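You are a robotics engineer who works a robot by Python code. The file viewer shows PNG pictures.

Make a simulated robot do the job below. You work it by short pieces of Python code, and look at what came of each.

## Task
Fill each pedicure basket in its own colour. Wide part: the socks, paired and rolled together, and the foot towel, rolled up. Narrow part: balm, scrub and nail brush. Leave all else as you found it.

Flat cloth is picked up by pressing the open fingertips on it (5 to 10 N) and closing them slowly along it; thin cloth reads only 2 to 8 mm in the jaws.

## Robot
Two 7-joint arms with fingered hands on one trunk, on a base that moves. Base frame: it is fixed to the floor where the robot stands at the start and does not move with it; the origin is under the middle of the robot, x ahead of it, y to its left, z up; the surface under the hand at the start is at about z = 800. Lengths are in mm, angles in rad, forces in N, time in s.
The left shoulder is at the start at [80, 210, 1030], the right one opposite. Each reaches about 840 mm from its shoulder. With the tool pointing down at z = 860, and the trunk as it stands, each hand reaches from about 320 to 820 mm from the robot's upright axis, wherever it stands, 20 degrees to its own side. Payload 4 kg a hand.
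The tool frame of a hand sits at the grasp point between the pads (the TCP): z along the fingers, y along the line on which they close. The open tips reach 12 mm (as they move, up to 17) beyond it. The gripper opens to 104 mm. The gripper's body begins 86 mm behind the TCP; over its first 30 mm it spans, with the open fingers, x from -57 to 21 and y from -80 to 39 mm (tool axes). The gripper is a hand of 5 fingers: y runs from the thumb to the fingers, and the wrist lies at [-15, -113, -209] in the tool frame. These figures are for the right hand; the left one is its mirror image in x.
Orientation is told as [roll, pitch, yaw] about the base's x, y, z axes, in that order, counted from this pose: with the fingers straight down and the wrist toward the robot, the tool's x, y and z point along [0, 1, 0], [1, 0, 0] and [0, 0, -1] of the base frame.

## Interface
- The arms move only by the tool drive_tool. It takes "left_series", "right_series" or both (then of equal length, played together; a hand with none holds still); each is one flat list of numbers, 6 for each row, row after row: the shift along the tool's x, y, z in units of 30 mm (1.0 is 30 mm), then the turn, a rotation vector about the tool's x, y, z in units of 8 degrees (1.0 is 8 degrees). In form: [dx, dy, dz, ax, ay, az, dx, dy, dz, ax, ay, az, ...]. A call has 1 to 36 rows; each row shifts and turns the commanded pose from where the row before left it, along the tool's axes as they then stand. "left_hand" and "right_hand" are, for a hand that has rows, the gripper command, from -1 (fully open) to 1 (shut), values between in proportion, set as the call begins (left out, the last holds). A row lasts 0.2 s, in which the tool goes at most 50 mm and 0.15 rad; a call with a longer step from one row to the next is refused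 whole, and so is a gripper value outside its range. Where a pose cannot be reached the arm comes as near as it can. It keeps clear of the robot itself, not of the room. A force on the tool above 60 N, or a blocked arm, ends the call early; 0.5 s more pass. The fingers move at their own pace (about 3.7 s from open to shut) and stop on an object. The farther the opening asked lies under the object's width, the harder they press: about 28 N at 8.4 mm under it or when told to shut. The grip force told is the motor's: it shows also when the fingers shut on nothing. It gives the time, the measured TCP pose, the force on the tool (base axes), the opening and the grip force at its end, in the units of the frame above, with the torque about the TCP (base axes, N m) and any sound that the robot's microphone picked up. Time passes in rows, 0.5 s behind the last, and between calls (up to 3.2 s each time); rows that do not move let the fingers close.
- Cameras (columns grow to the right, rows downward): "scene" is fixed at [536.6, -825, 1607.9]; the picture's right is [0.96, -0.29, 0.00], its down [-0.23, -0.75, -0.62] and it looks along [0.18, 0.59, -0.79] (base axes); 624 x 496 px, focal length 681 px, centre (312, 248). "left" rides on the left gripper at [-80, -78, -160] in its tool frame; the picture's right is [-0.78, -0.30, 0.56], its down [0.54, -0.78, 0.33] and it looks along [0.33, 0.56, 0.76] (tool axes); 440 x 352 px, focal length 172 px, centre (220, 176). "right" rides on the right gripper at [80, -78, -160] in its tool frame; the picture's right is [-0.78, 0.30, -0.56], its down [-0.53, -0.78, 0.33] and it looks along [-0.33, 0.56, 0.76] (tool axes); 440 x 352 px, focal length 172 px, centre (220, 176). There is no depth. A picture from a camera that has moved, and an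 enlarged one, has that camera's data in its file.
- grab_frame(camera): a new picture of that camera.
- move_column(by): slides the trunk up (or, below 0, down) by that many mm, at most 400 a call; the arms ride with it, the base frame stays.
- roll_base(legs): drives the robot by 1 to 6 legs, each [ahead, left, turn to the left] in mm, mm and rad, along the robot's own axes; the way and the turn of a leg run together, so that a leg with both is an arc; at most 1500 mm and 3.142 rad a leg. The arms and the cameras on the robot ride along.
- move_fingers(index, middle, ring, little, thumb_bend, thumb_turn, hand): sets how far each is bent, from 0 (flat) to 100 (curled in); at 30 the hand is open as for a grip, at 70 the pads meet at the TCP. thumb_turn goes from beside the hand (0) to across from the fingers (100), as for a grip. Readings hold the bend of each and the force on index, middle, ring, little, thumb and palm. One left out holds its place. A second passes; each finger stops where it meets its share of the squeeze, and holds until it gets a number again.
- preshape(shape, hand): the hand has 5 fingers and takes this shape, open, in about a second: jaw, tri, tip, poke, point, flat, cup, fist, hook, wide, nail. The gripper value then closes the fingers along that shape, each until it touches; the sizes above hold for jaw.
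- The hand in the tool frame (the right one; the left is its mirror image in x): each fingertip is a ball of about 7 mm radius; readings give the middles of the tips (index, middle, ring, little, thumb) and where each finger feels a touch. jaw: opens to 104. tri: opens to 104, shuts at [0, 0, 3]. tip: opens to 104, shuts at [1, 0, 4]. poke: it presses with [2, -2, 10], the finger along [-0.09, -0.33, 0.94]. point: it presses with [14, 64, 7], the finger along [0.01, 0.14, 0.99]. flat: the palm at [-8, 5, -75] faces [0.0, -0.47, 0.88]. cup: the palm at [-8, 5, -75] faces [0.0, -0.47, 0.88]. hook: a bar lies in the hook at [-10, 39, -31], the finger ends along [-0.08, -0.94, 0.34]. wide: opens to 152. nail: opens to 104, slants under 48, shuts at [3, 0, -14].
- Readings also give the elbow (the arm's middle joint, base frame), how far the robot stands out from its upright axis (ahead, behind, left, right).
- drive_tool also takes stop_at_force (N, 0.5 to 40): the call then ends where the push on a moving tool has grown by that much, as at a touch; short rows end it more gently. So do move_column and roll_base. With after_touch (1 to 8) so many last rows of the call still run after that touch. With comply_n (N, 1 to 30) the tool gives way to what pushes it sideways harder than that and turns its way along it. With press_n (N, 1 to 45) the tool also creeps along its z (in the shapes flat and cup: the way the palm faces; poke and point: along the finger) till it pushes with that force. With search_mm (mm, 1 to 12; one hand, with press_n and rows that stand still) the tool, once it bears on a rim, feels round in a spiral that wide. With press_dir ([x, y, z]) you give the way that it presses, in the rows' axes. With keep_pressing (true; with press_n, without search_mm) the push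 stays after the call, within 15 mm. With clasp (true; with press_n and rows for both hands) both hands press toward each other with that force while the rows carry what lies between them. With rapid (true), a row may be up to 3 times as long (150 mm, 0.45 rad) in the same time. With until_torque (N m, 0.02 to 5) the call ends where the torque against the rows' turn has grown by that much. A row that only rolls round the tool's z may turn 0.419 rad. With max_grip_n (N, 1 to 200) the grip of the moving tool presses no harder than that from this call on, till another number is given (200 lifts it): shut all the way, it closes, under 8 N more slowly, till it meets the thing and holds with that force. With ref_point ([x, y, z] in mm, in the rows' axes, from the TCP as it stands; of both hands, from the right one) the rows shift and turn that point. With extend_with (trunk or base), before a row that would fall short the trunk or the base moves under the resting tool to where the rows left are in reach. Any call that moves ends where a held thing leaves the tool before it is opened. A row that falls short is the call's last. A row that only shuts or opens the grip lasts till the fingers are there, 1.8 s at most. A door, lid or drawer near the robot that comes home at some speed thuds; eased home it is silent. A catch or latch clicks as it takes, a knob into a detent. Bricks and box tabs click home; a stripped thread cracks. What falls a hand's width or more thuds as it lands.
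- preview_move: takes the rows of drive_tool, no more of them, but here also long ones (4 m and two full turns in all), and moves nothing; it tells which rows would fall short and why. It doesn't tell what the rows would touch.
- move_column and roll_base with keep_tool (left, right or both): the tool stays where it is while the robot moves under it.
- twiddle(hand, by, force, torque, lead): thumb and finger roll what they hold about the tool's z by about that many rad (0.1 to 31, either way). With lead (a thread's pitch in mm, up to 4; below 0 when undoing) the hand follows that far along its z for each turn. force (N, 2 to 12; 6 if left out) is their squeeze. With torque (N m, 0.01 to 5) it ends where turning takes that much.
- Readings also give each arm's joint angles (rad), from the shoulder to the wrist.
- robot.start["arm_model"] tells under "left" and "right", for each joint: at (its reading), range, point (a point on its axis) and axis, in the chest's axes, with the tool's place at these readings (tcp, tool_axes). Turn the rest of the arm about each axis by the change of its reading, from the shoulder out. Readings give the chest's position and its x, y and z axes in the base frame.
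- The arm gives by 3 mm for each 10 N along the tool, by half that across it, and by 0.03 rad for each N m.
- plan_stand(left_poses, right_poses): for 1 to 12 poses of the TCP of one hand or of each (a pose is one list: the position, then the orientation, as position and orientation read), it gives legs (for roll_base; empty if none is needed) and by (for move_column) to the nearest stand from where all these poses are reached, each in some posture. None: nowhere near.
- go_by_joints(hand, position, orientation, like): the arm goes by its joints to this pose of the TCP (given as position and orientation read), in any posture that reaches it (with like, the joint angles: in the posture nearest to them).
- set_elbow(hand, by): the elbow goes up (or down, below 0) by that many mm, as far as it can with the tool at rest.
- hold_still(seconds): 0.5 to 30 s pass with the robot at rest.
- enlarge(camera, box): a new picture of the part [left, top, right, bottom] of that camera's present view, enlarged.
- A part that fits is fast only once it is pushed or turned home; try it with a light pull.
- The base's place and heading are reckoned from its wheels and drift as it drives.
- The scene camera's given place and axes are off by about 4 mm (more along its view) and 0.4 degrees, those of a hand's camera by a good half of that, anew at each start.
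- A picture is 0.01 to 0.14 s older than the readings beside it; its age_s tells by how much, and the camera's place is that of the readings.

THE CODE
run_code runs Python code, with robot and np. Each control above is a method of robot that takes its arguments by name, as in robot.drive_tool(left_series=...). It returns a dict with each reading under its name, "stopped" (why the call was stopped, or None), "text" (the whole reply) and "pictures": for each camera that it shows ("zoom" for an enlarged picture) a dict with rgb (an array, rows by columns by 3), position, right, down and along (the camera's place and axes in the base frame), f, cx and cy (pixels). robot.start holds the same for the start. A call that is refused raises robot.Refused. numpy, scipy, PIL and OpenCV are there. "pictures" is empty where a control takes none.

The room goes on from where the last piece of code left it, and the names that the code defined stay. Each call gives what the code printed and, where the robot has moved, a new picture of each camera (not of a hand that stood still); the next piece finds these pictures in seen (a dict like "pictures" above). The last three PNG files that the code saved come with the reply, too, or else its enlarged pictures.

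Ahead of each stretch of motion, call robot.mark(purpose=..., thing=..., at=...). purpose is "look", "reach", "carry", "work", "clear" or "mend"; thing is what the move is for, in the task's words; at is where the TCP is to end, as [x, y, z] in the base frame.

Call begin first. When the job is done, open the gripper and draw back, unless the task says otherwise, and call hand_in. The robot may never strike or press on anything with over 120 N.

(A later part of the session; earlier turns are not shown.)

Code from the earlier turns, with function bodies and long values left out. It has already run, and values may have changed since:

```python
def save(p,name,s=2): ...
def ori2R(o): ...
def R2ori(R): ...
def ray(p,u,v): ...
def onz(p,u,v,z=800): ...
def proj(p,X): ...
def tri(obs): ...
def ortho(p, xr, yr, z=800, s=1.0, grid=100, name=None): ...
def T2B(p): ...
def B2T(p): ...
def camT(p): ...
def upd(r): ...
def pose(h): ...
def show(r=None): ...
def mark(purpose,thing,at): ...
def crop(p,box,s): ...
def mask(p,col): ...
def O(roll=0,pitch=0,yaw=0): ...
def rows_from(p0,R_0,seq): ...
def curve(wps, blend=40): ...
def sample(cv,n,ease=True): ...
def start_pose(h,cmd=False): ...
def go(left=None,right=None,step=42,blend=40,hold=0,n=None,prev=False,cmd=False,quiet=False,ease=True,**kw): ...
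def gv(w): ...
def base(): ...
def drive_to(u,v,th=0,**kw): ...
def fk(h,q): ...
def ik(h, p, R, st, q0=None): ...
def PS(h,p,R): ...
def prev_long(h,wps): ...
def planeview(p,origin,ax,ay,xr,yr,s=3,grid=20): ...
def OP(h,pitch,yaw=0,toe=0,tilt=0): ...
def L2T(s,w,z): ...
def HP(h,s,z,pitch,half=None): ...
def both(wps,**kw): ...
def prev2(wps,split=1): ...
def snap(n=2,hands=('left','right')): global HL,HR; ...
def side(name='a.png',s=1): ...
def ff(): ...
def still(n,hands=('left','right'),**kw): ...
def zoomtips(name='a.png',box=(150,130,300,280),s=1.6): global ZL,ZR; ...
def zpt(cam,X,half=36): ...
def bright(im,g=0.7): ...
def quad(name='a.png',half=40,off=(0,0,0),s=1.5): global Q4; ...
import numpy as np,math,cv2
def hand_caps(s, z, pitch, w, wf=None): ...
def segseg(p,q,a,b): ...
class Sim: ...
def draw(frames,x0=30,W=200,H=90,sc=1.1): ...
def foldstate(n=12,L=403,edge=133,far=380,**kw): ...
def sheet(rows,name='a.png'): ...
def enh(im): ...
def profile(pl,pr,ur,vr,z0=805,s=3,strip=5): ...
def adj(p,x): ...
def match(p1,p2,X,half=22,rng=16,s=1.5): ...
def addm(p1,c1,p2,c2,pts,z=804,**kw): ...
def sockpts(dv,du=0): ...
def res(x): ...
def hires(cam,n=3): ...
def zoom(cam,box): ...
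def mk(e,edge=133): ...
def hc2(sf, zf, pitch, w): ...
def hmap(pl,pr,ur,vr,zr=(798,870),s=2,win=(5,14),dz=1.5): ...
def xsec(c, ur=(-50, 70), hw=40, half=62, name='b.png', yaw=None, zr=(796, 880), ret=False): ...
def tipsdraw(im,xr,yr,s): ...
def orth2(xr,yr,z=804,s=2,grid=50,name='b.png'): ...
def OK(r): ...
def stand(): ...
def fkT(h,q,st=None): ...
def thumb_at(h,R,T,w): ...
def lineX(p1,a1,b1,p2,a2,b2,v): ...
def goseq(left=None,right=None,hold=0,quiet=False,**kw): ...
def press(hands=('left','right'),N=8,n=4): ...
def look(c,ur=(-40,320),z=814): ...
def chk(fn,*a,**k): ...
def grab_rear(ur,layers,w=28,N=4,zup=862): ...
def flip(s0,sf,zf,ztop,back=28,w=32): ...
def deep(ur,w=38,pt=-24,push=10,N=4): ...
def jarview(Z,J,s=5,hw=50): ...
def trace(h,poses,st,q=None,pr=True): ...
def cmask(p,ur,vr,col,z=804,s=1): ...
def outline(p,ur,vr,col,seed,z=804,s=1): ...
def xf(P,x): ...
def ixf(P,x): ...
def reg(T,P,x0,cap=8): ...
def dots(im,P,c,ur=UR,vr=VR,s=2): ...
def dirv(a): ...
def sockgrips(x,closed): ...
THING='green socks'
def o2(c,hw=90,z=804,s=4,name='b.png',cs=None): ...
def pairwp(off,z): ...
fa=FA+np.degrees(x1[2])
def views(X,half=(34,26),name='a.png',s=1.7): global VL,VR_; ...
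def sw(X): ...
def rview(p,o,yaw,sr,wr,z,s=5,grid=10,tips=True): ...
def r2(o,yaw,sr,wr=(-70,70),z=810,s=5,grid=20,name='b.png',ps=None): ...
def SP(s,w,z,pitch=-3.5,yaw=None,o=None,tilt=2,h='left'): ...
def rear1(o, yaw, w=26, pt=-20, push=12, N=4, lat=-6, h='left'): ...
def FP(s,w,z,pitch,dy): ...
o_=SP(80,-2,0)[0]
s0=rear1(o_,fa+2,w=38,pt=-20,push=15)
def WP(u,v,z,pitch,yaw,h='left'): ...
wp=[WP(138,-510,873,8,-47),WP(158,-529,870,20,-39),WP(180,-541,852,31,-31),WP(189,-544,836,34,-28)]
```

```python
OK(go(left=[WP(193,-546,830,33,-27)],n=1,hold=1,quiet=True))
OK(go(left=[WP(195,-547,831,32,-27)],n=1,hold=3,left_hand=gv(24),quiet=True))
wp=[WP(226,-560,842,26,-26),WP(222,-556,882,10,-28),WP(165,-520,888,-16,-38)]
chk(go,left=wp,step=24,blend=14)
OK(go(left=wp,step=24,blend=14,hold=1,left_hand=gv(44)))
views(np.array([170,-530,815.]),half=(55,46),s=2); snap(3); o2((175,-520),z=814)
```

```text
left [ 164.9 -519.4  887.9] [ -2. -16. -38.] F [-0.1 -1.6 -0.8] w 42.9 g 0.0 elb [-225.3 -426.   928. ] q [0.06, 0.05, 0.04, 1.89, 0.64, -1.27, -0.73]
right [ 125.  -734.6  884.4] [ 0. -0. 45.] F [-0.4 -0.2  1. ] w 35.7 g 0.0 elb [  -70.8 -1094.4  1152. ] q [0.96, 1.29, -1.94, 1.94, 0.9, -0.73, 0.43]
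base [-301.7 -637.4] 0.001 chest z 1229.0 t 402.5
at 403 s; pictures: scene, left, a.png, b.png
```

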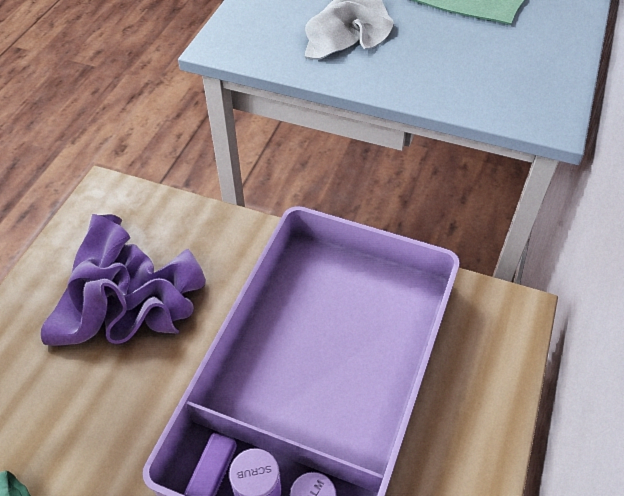

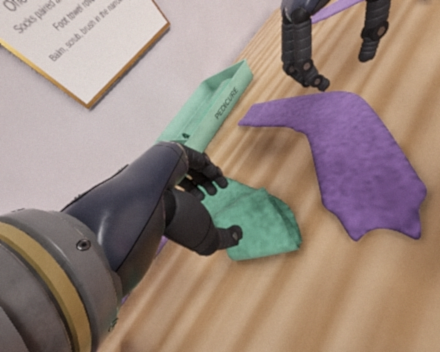

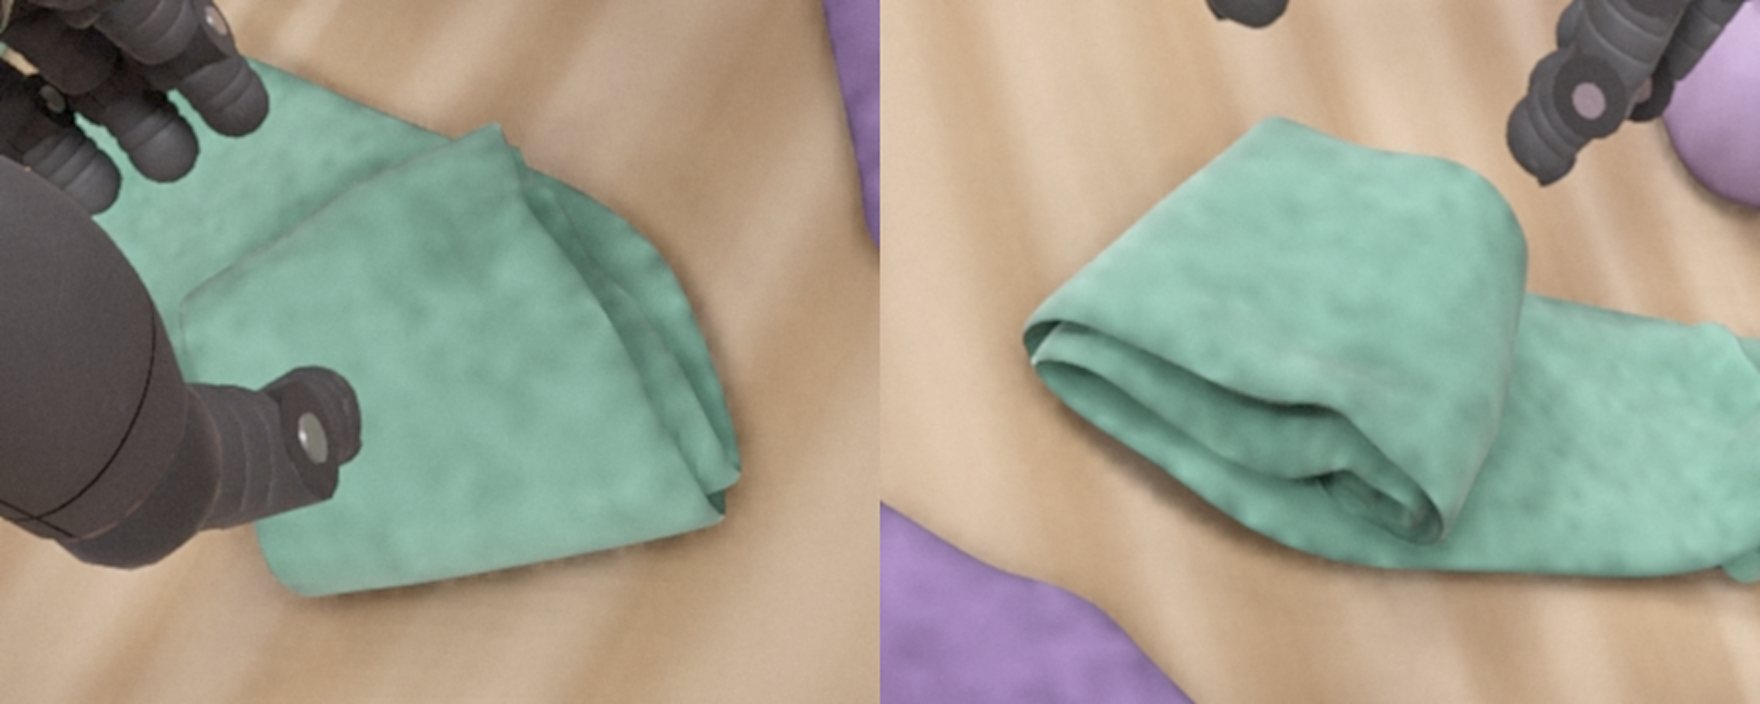

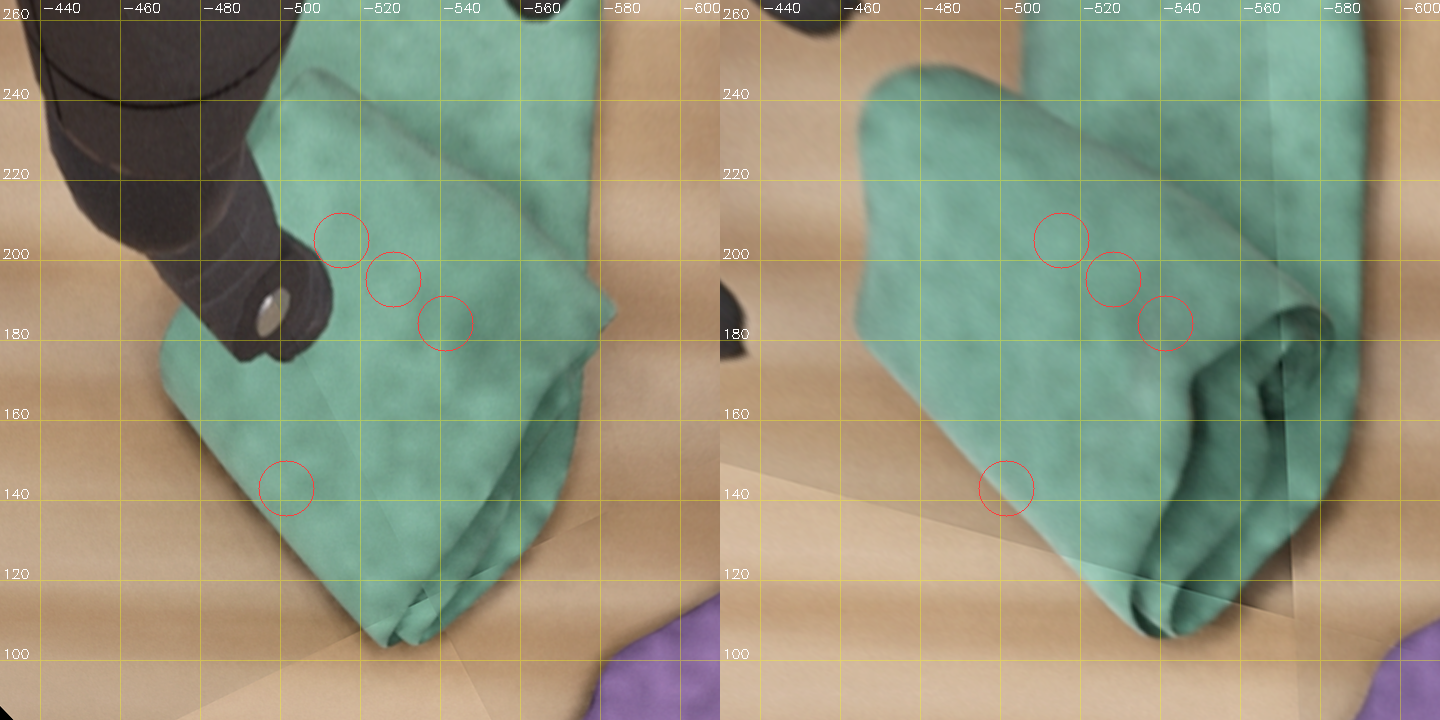

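```python
views(np.array([180,-540,815.]),half=(44,38),s=2)
for nm,X in [('a',(186,-582,822)),('b',(240,-505,825)),('c',(107,-530,810))]: print(nm,proj(VL,X)*2,proj(VR_,X)*2+[880,0])
xsec(np.array([176,-520,815.]),ur=(-70,80),hw=25,name='c.png',yaw=-38,zr=(796,850),half=50)
```

```text
a [507.2 124.3] [1420.3  506.2]
b [113.9 362.2] [1524.9  193.5]
c [803.6 599.9] [888.4 263. ]
at 403 s; pictures: a.png, c.png
```

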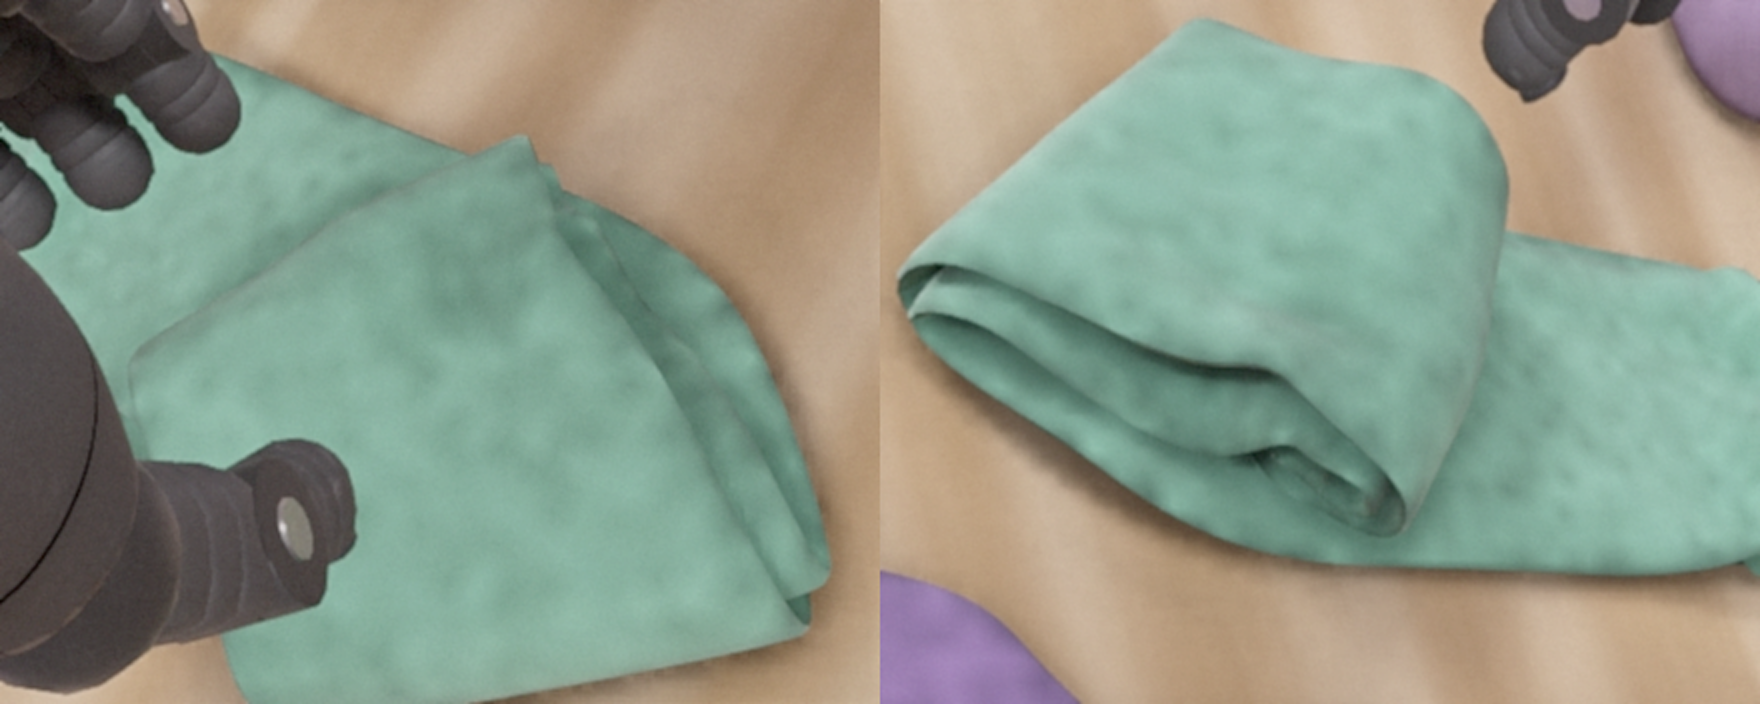

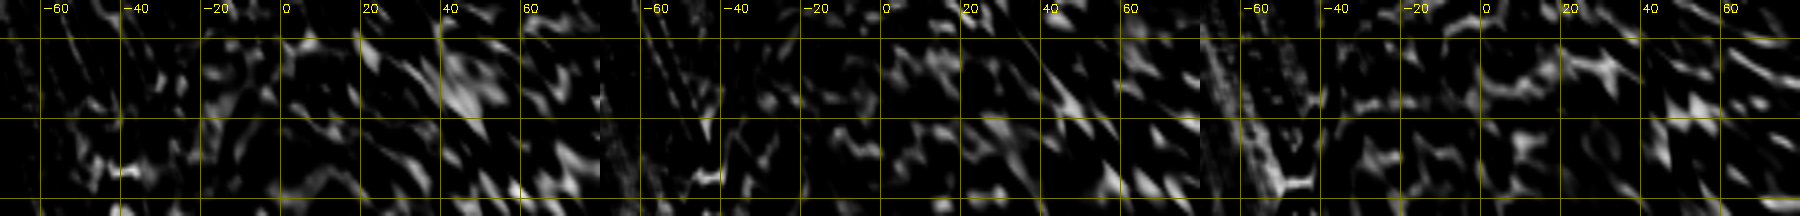

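```python
wp=[WP(190,-534,858,0,-36),WP(191.5,-535.5,820,2,-35)]
chk(go,left=wp,step=20,blend=10)
mark('work',THING,wp[-1][0])
OK(go(left=wp,step=20,blend=10,hold=1,left_hand=gv(46))); ff()
views(np.array([185,-535,818.]),half=(50,42),s=2,name='c.png')
r=go(left=[WP(189,-534,820.5,4,-35)],n=6,ease=False,hold=3,left_hand=1,max_grip_n=14); ff()
views(np.array([180,-530,818.]),half=(50,42),s=2)
```

```text
left [ 191.9 -535.4  820.4] [ -2.   2. -36.] F [-0.9 -0.8  2.3] w 45.8 g 0.0 elb [-164.7 -427.   934. ] q [-0.04, 0.26, -0.05, 1.59, 0.34, -1.32, -0.5]
right [ 124.9 -734.6  884.5] [ 0. -0. 45.] F [-0.4 -0.2  1. ] w 35.7 g 0.1 elb [  -70.8 -1094.4  1152. ] q [0.96, 1.29, -1.94, 1.94, 0.9, -0.74, 0.43]
base [-301.7 -637.4] 0.001 chest z 1229.0 t 404.5
left ff [0.0, 0.0, 0.0, 0.0, 0.0, 0.1] tips [[212.8, -557.1, 816.2], [222.6, -544.0, 814.7], [232.5, -530.2, 818.8], [166.7, -517.1, 818.3]]
right ff [0.0, 0.0, 0.1, 0.0, 0.0, 0.1] tips [[138.3, -713.0, 880.4], [149.7, -725.8, 880.6], [160.6, -737.1, 884.9], [107.0, -752.2, 881.2]]
left [ 189.6 -534.7  821. ] [ -2.   4. -35.] F [-1.3  0.6  2.1] w 0.6 g 14.2 elb [-161.9 -427.4  934. ] q [-0.05, 0.27, -0.06, 1.59, 0.31, -1.35, -0.48]
right [ 125.  -734.8  884.4] [ 0. -0. 45.] F [-0.4 -0.   1. ] w 35.7 g 0.0 elb [  -70.8 -1094.4  1152. ] q [0.96, 1.29, -1.94, 1.94, 0.9, -0.74, 0.43]
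base [-301.7 -637.4] 0.001 chest z 1229.0 t 408.3
left ff [0.1, 0.0, 0.1, 0.1, 0.0, 0.1] tips [[188.7, -542.1, 817.0], [198.4, -527.2, 816.1], [204.9, -512.1, 819.7], [173.5, -523.5, 818.8]]
right ff [0.0, 0.0, 0.1, 0.0, 0.0, 0.0] tips [[138.4, -713.1, 880.3], [149.8, -726.0, 880.5], [160.7, -737.2, 884.8], [107.2, -752.4, 881.1]]
at 409 s; pictures: scene, left, c.png, a.png
```

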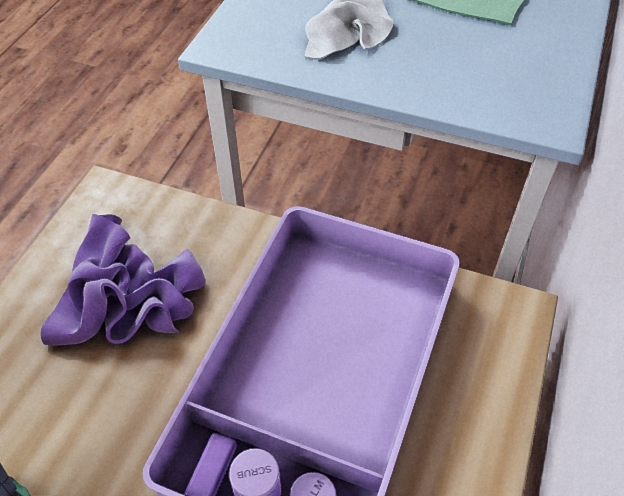

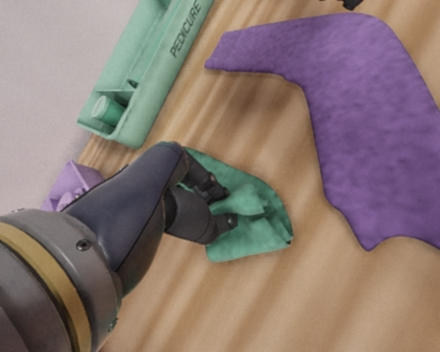

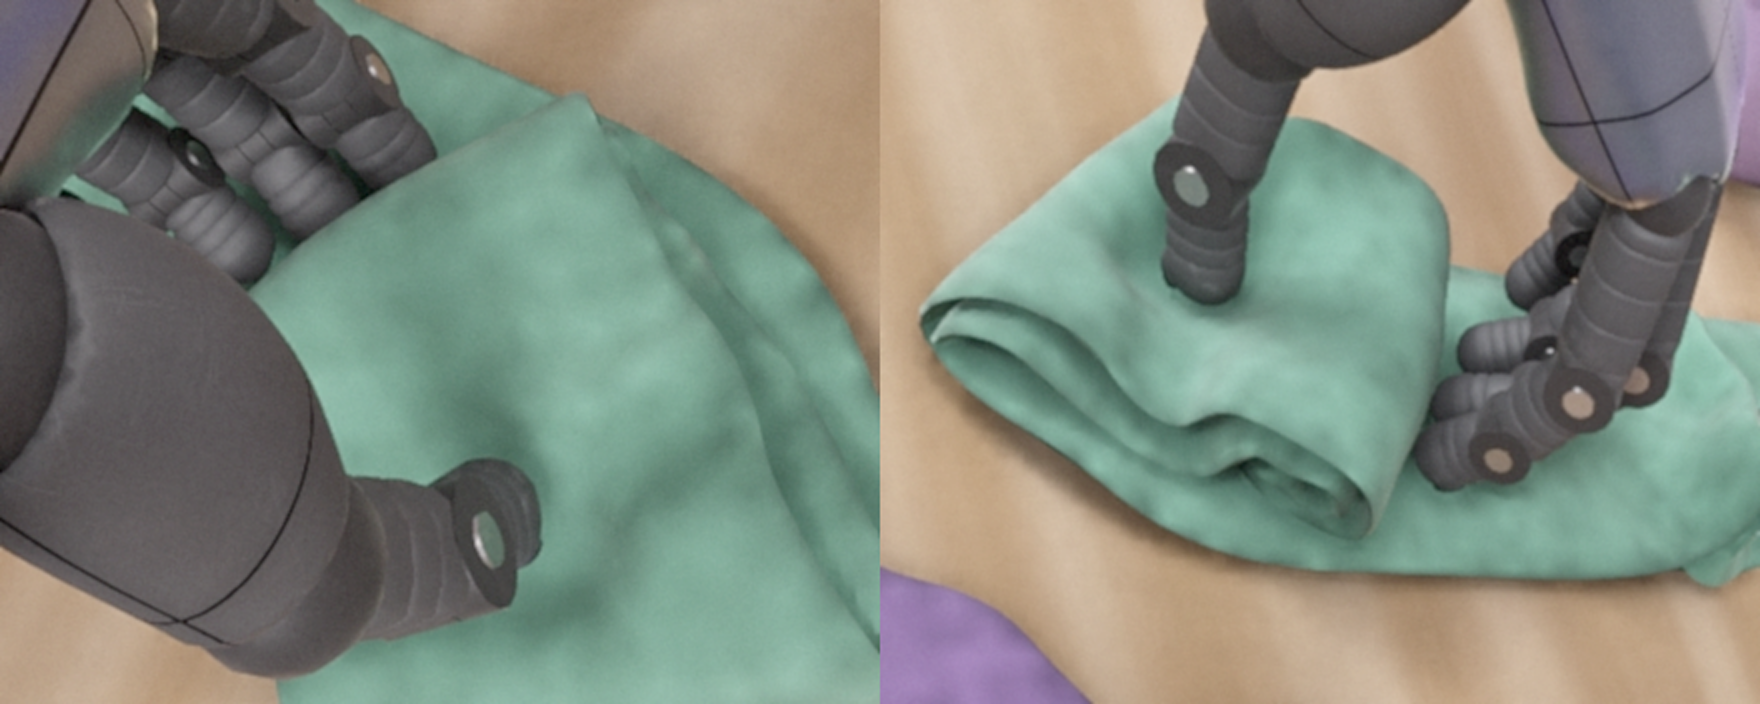

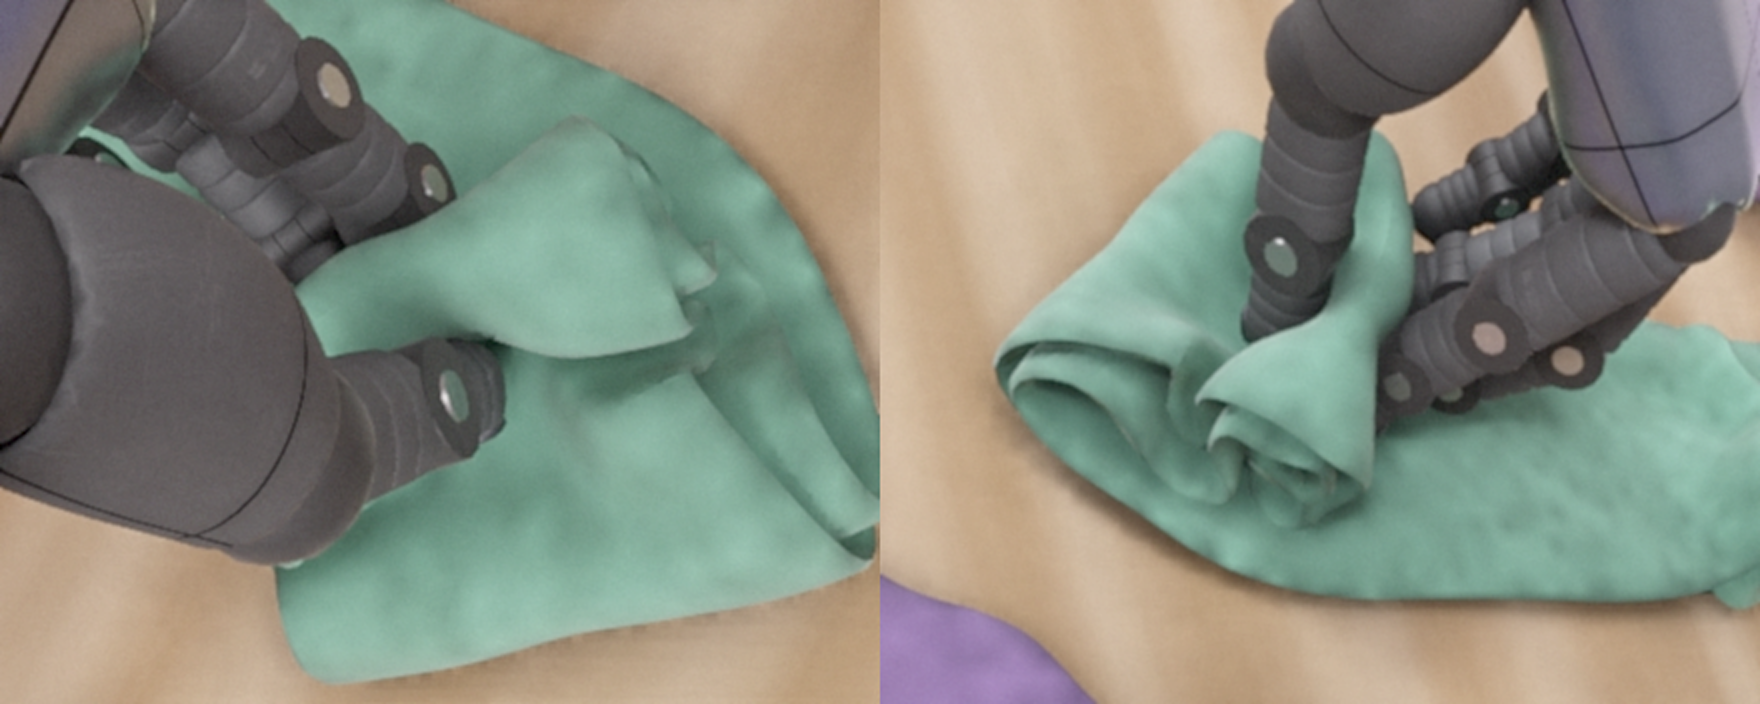

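```python
wp=[WP(188,-533,836,20,-35),WP(172,-522,842,32,-36),WP(156,-511,838,34,-37),WP(157,-512,830,34,-37)]
chk(go,left=wp,step=14,blend=8)
mark('work',THING,wp[-1][0])
OK(go(left=wp,step=14,blend=8,hold=1))
views(np.array([150,-510,820.]),half=(50,42),s=2); snap(3); o2((160,-505),z=814)
```

```text
left [ 156.5 -511.5  829.1] [ -2.  34. -37.] F [-2.9  1.1  0.8] w 0.0 g 13.8 elb [ -87.3 -435.3  960. ] q [-0.1, 0.53, -0.15, 1.34, 0.13, -1.82, -0.36]
right [ 125.1 -734.7  884.4] [ 0. -0. 45.] F [-0.4 -0.2  1. ] w 35.7 g 0.1 elb [  -70.8 -1094.4  1152. ] q [0.96, 1.29, -1.94, 1.94, 0.9, -0.74, 0.43]
base [-301.7 -637.4] 0.001 chest z 1229.0 t 416.2
at 416 s; pictures: scene, left, a.png, b.png
```

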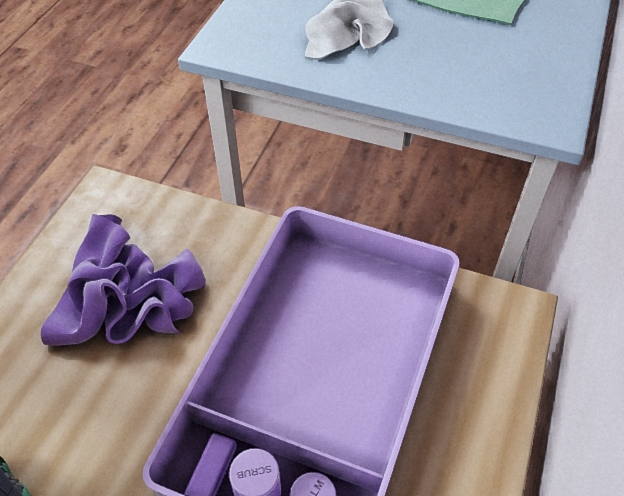

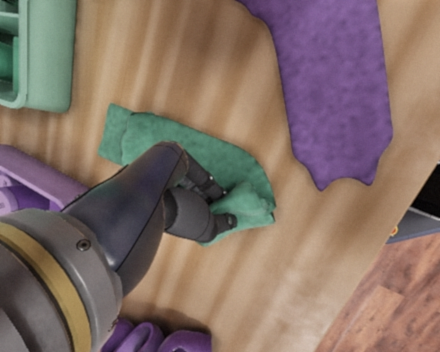

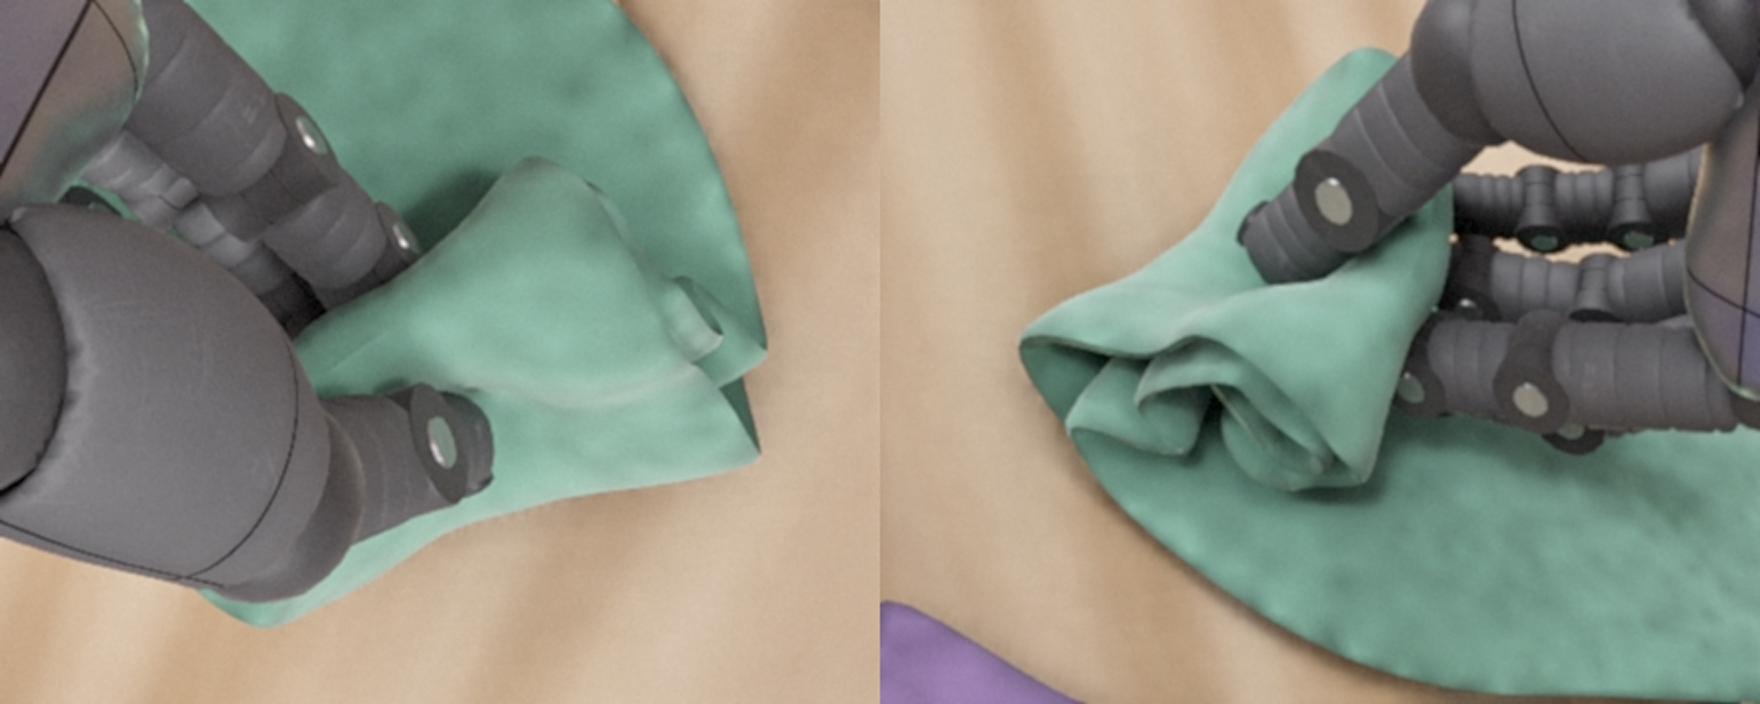

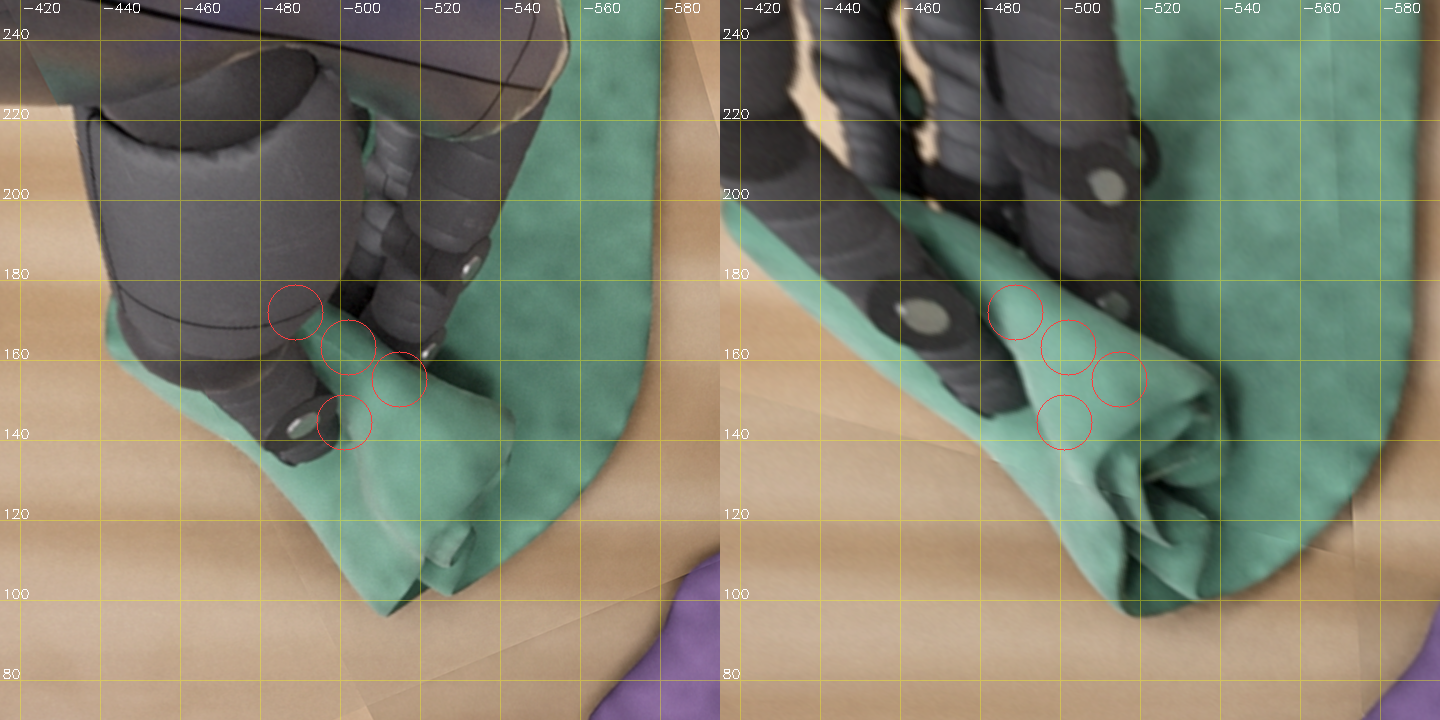

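```python
OK(go(left=[WP(166,-518.5,827.5,22,-37)],n=3,ease=False,hold=1,left_hand=gv(24),quiet=True))
wp=[WP(177,-527,828,18,-37),WP(184,-532,850,14,-37),WP(172,-522,884,0,-39),WP(146,-500,886,-18,-42)]
chk(go,left=wp,step=18,blend=10)
OK(go(left=wp,step=18,blend=10,hold=1,left_hand=gv(38)))
views(np.array([155,-510,818.]),half=(50,42),s=2); snap(3); o2((160,-505),z=814)
```

```text
left [ 146.3 -499.5  886.1] [ -2. -18. -42.] F [-0.4 -0.5  0.3] w 37.4 g 0.0 elb [-237.3 -430.   929. ] q [0.14, 0.01, 0.1, 1.9, 0.79, -1.34, -0.91]
right [ 125.1 -734.5  884.4] [ 0. -0. 45.] F [-0.4 -0.   1. ] w 35.7 g 0.0 elb [  -70.8 -1094.4  1152. ] q [0.96, 1.29, -1.94, 1.94, 0.9, -0.73, 0.43]
base [-301.7 -637.4] 0.001 chest z 1229.0 t 421.4
at 421 s; pictures: scene, left, a.png, b.png
```

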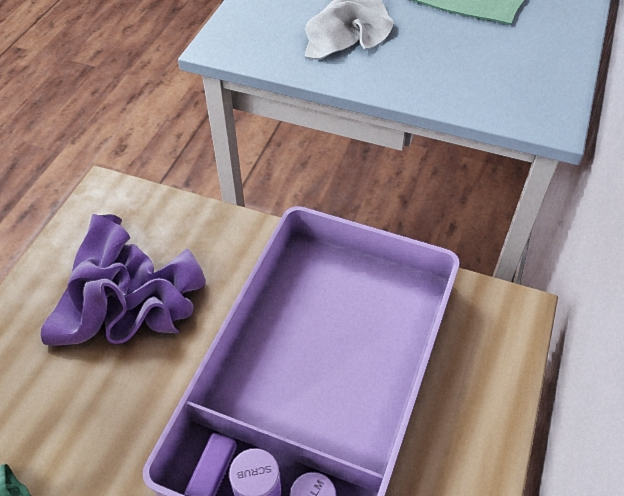

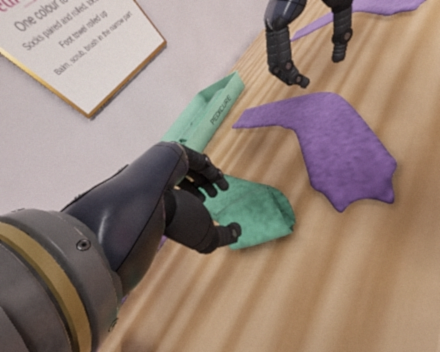

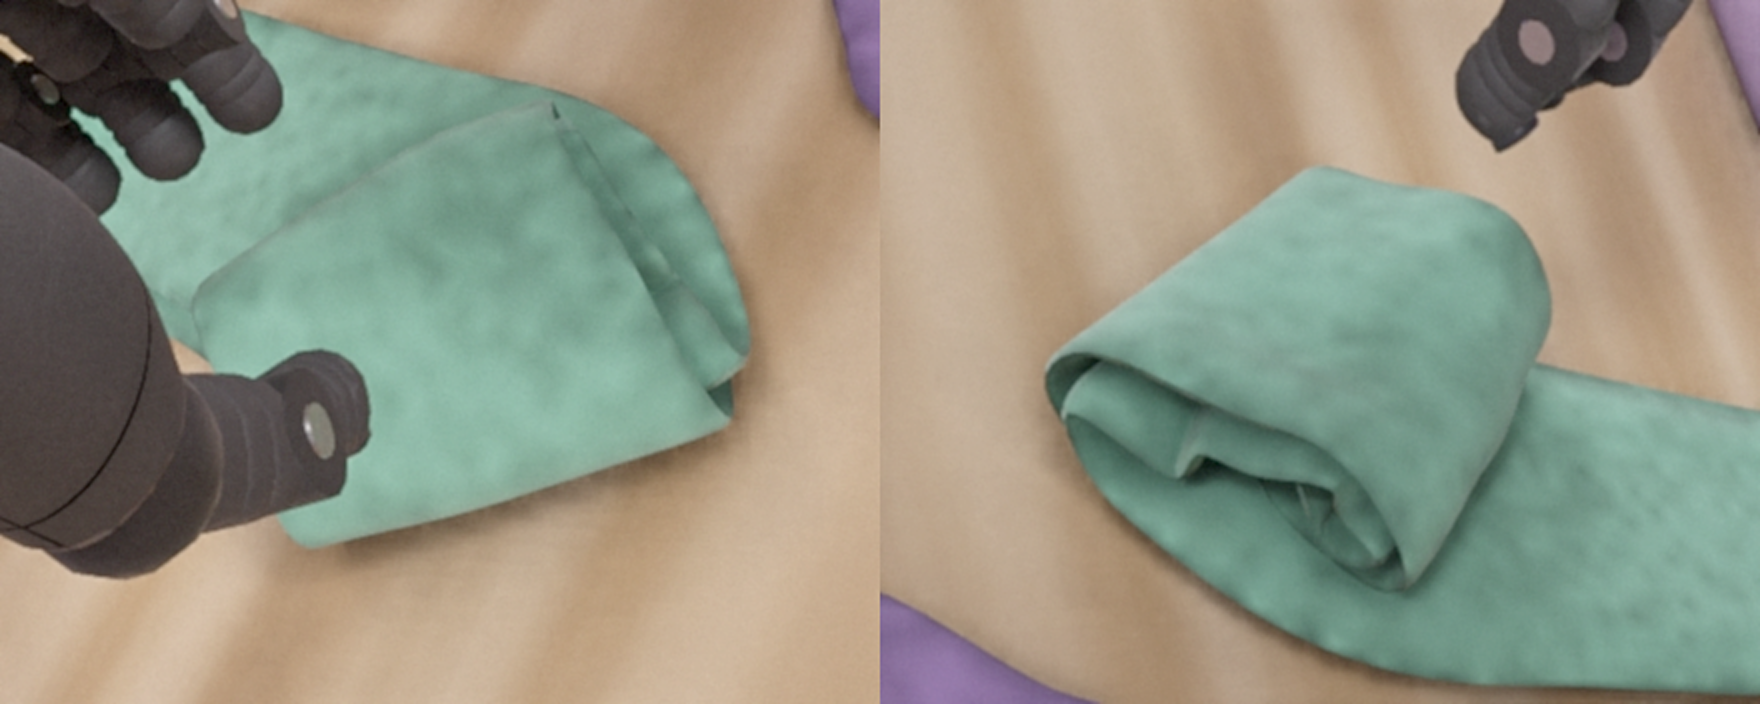

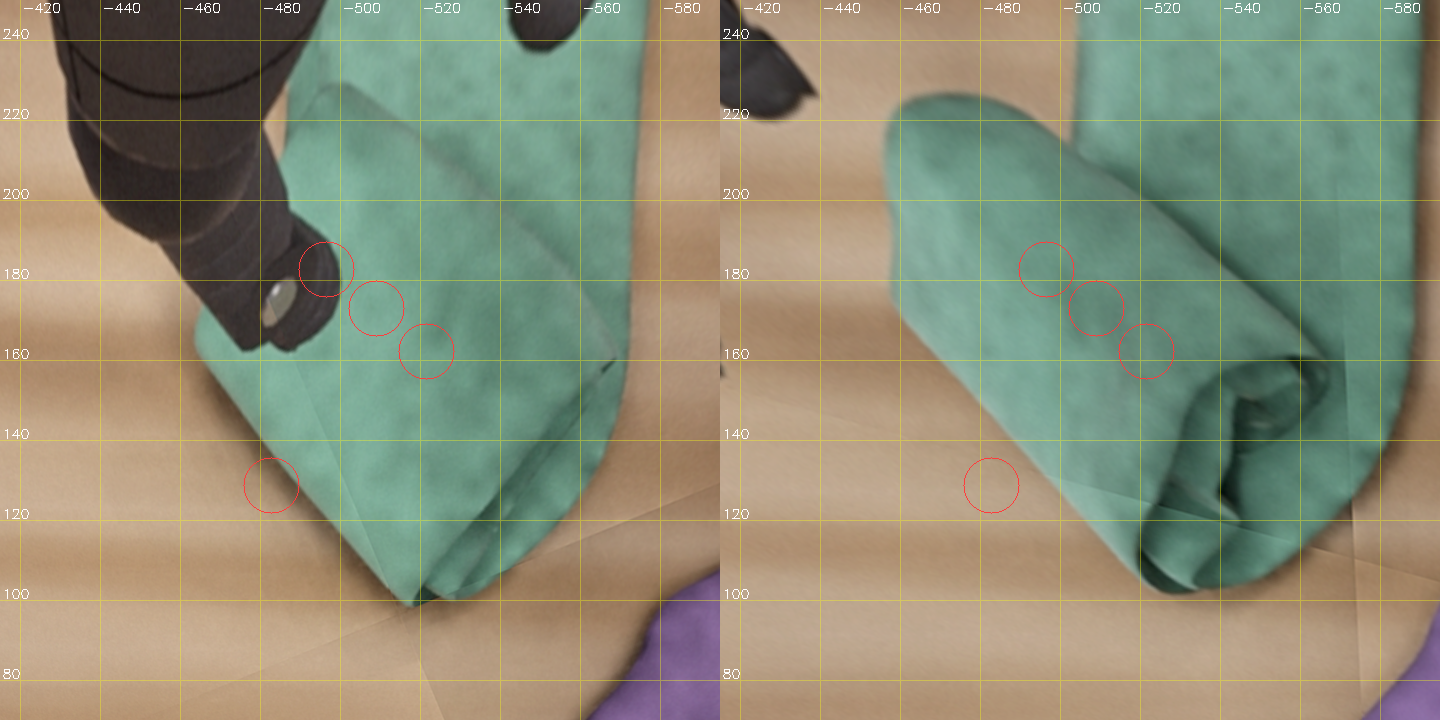

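```python
o_=np.array([133,-491.,0]); yw=-47
s0=rear1(o_,yw,w=36,pt=-22,push=14,lat=-5)
p0=pose('left')[0]
OK(go(left=[WP(p0[0]+4,p0[1]-4,842,-14,-45),WP(178,-526,868,-2,-36)],step=16,blend=8,hold=1))
views(np.array([175,-525,832.]),half=(62,52),s=2)
```

```text
left ff [0.0, 0.0, 0.0, 0.0, 2.8, 0.0] tips [[149.5, -525.9, 827.3], [162.4, -514.8, 826.7], [173.0, -503.4, 830.8], [121.7, -487.2, 809.3]]
right ff [0.2, 0.1, 0.1, 0.1, 0.0, 0.1] tips [[138.1, -712.7, 880.4], [149.5, -725.6, 880.6], [160.4, -736.8, 884.9], [106.9, -752.0, 881.2]]
left [ 148.  -514.1  821.9] [ -2. -22. -47.] F [-0.6 -1.   4.2] w 0.0 g 15.8 elb [-252.5 -431.4  930. ] q [0.13, -0.04, 0.09, 1.69, 0.95, -1.2, -1.21]
right [ 124.8 -734.8  884.4] [ 0. -0. 45.] F [-0.4 -0.1  1. ] w 35.7 g 0.0 elb [  -70.8 -1094.4  1152. ] q [0.96, 1.29, -1.94, 1.94, 0.9, -0.73, 0.43]
base [-301.7 -637.4] 0.001 chest z 1229.0 t 425.6
left ff [0.1, 0.0, 0.1, 0.0, 0.1, 0.0] tips [[147.7, -524.5, 820.2], [162.6, -513.3, 820.8], [170.7, -497.9, 821.9], [140.0, -505.4, 812.5]]
right ff [0.0, 0.1, 0.0, 0.0, 0.1, 0.0] tips [[138.2, -713.2, 880.3], [149.6, -726.0, 880.5], [160.5, -737.3, 884.8], [106.9, -752.4, 881.1]]
left [ 177.9 -524.8  865.7] [ -2.  -2. -36.] F [-3.3 -1.2 -0.8] w 0.0 g 15.6 elb [-173.7 -424.9  932. ] q [-0.0, 0.23, -0.03, 1.76, 0.4, -1.42, -0.52]
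right [ 124.9 -734.5  884.5] [ 0. -0. 45.] F [-0.4 -0.   1. ] w 35.7 g 0.0 elb [  -70.8 -1094.4  1152. ] q [0.96, 1.29, -1.94, 1.94, 0.9, -0.74, 0.43]
base [-301.7 -637.4] 0.001 chest z 1229.0 t 428.4
at 428 s; pictures: scene, left, a.png
```

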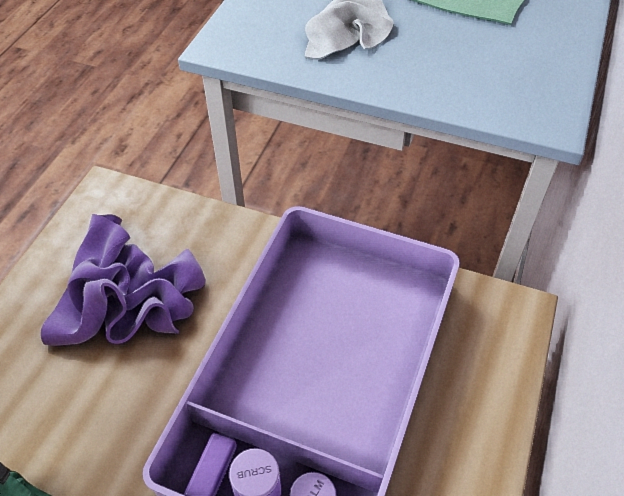

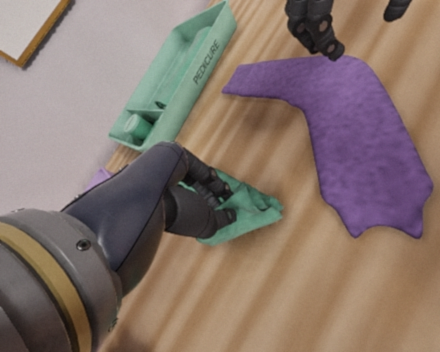

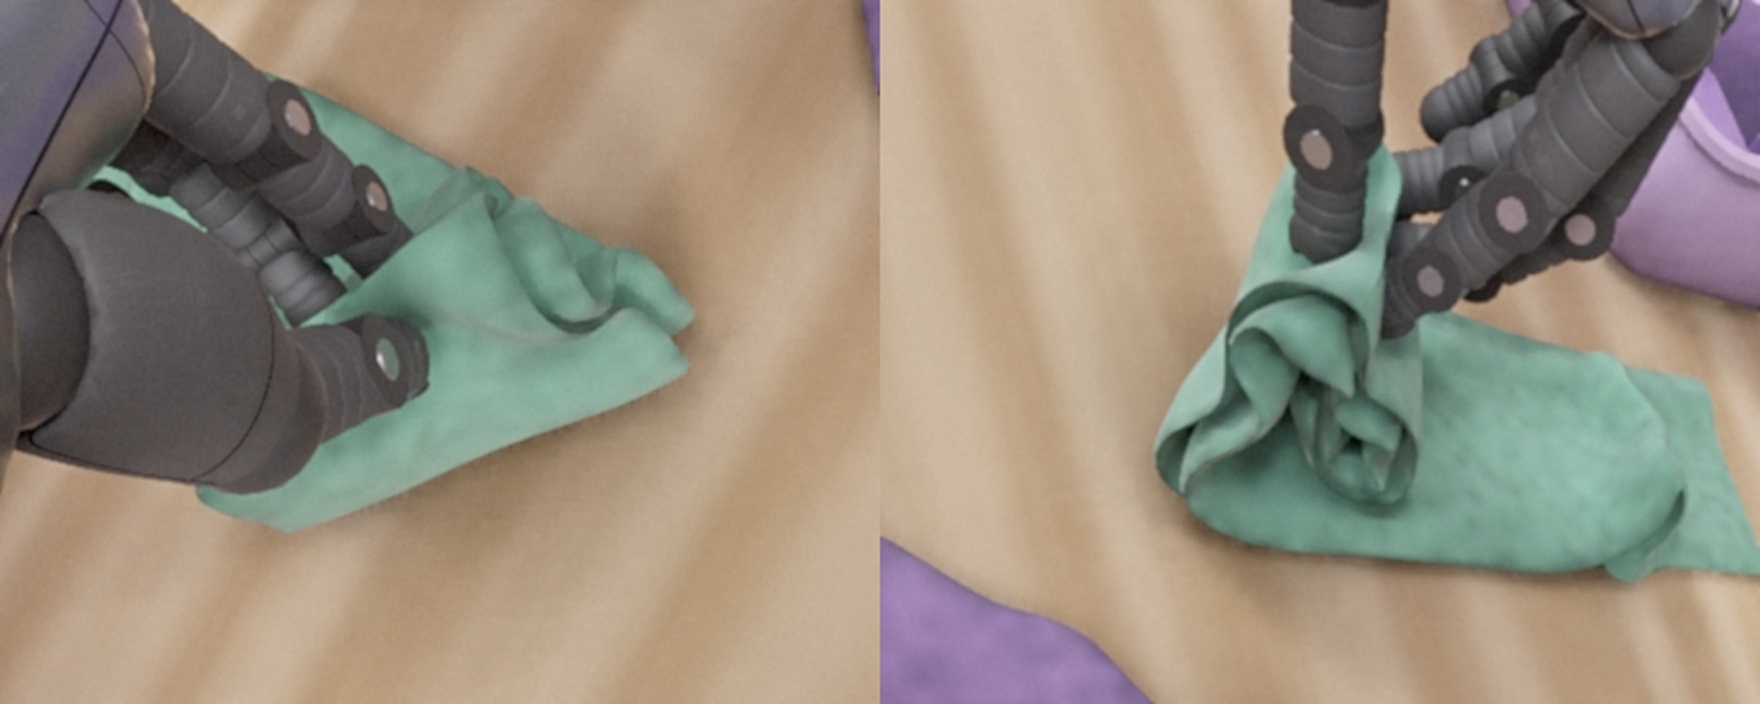

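```python
wp=[WP(205,-538,868,12,-22),WP(236,-544,859,25,-9),WP(254,-546,840,30,-3)]
chk(go,left=wp,step=16,blend=12)
mark('work',THING,wp[-1][0])
OK(go(left=wp,step=16,blend=12,hold=1))
views(np.array([230,-545,822.]),half=(58,46),s=2); snap(3); o2((240,-540),z=816)
```

```text
left [ 253.8 -546.6  839.9] [-2. 30. -3.] F [-3.6  1.   0.5] w 0.0 g 15.5 elb [ -27.2 -459.1 1003. ] q [-0.18, 0.79, -0.05, 0.98, 0.05, -1.63, 0.18]
right [ 125.  -734.7  884.4] [ 0. -0. 45.] F [-0.4 -0.2  1. ] w 35.7 g 0.1 elb [  -70.8 -1094.4  1152. ] q [0.96, 1.29, -1.94, 1.94, 0.9, -0.74, 0.43]
base [-301.7 -637.4] 0.001 chest z 1229.0 t 432.5
at 433 s; pictures: scene, left, a.png, b.png
```

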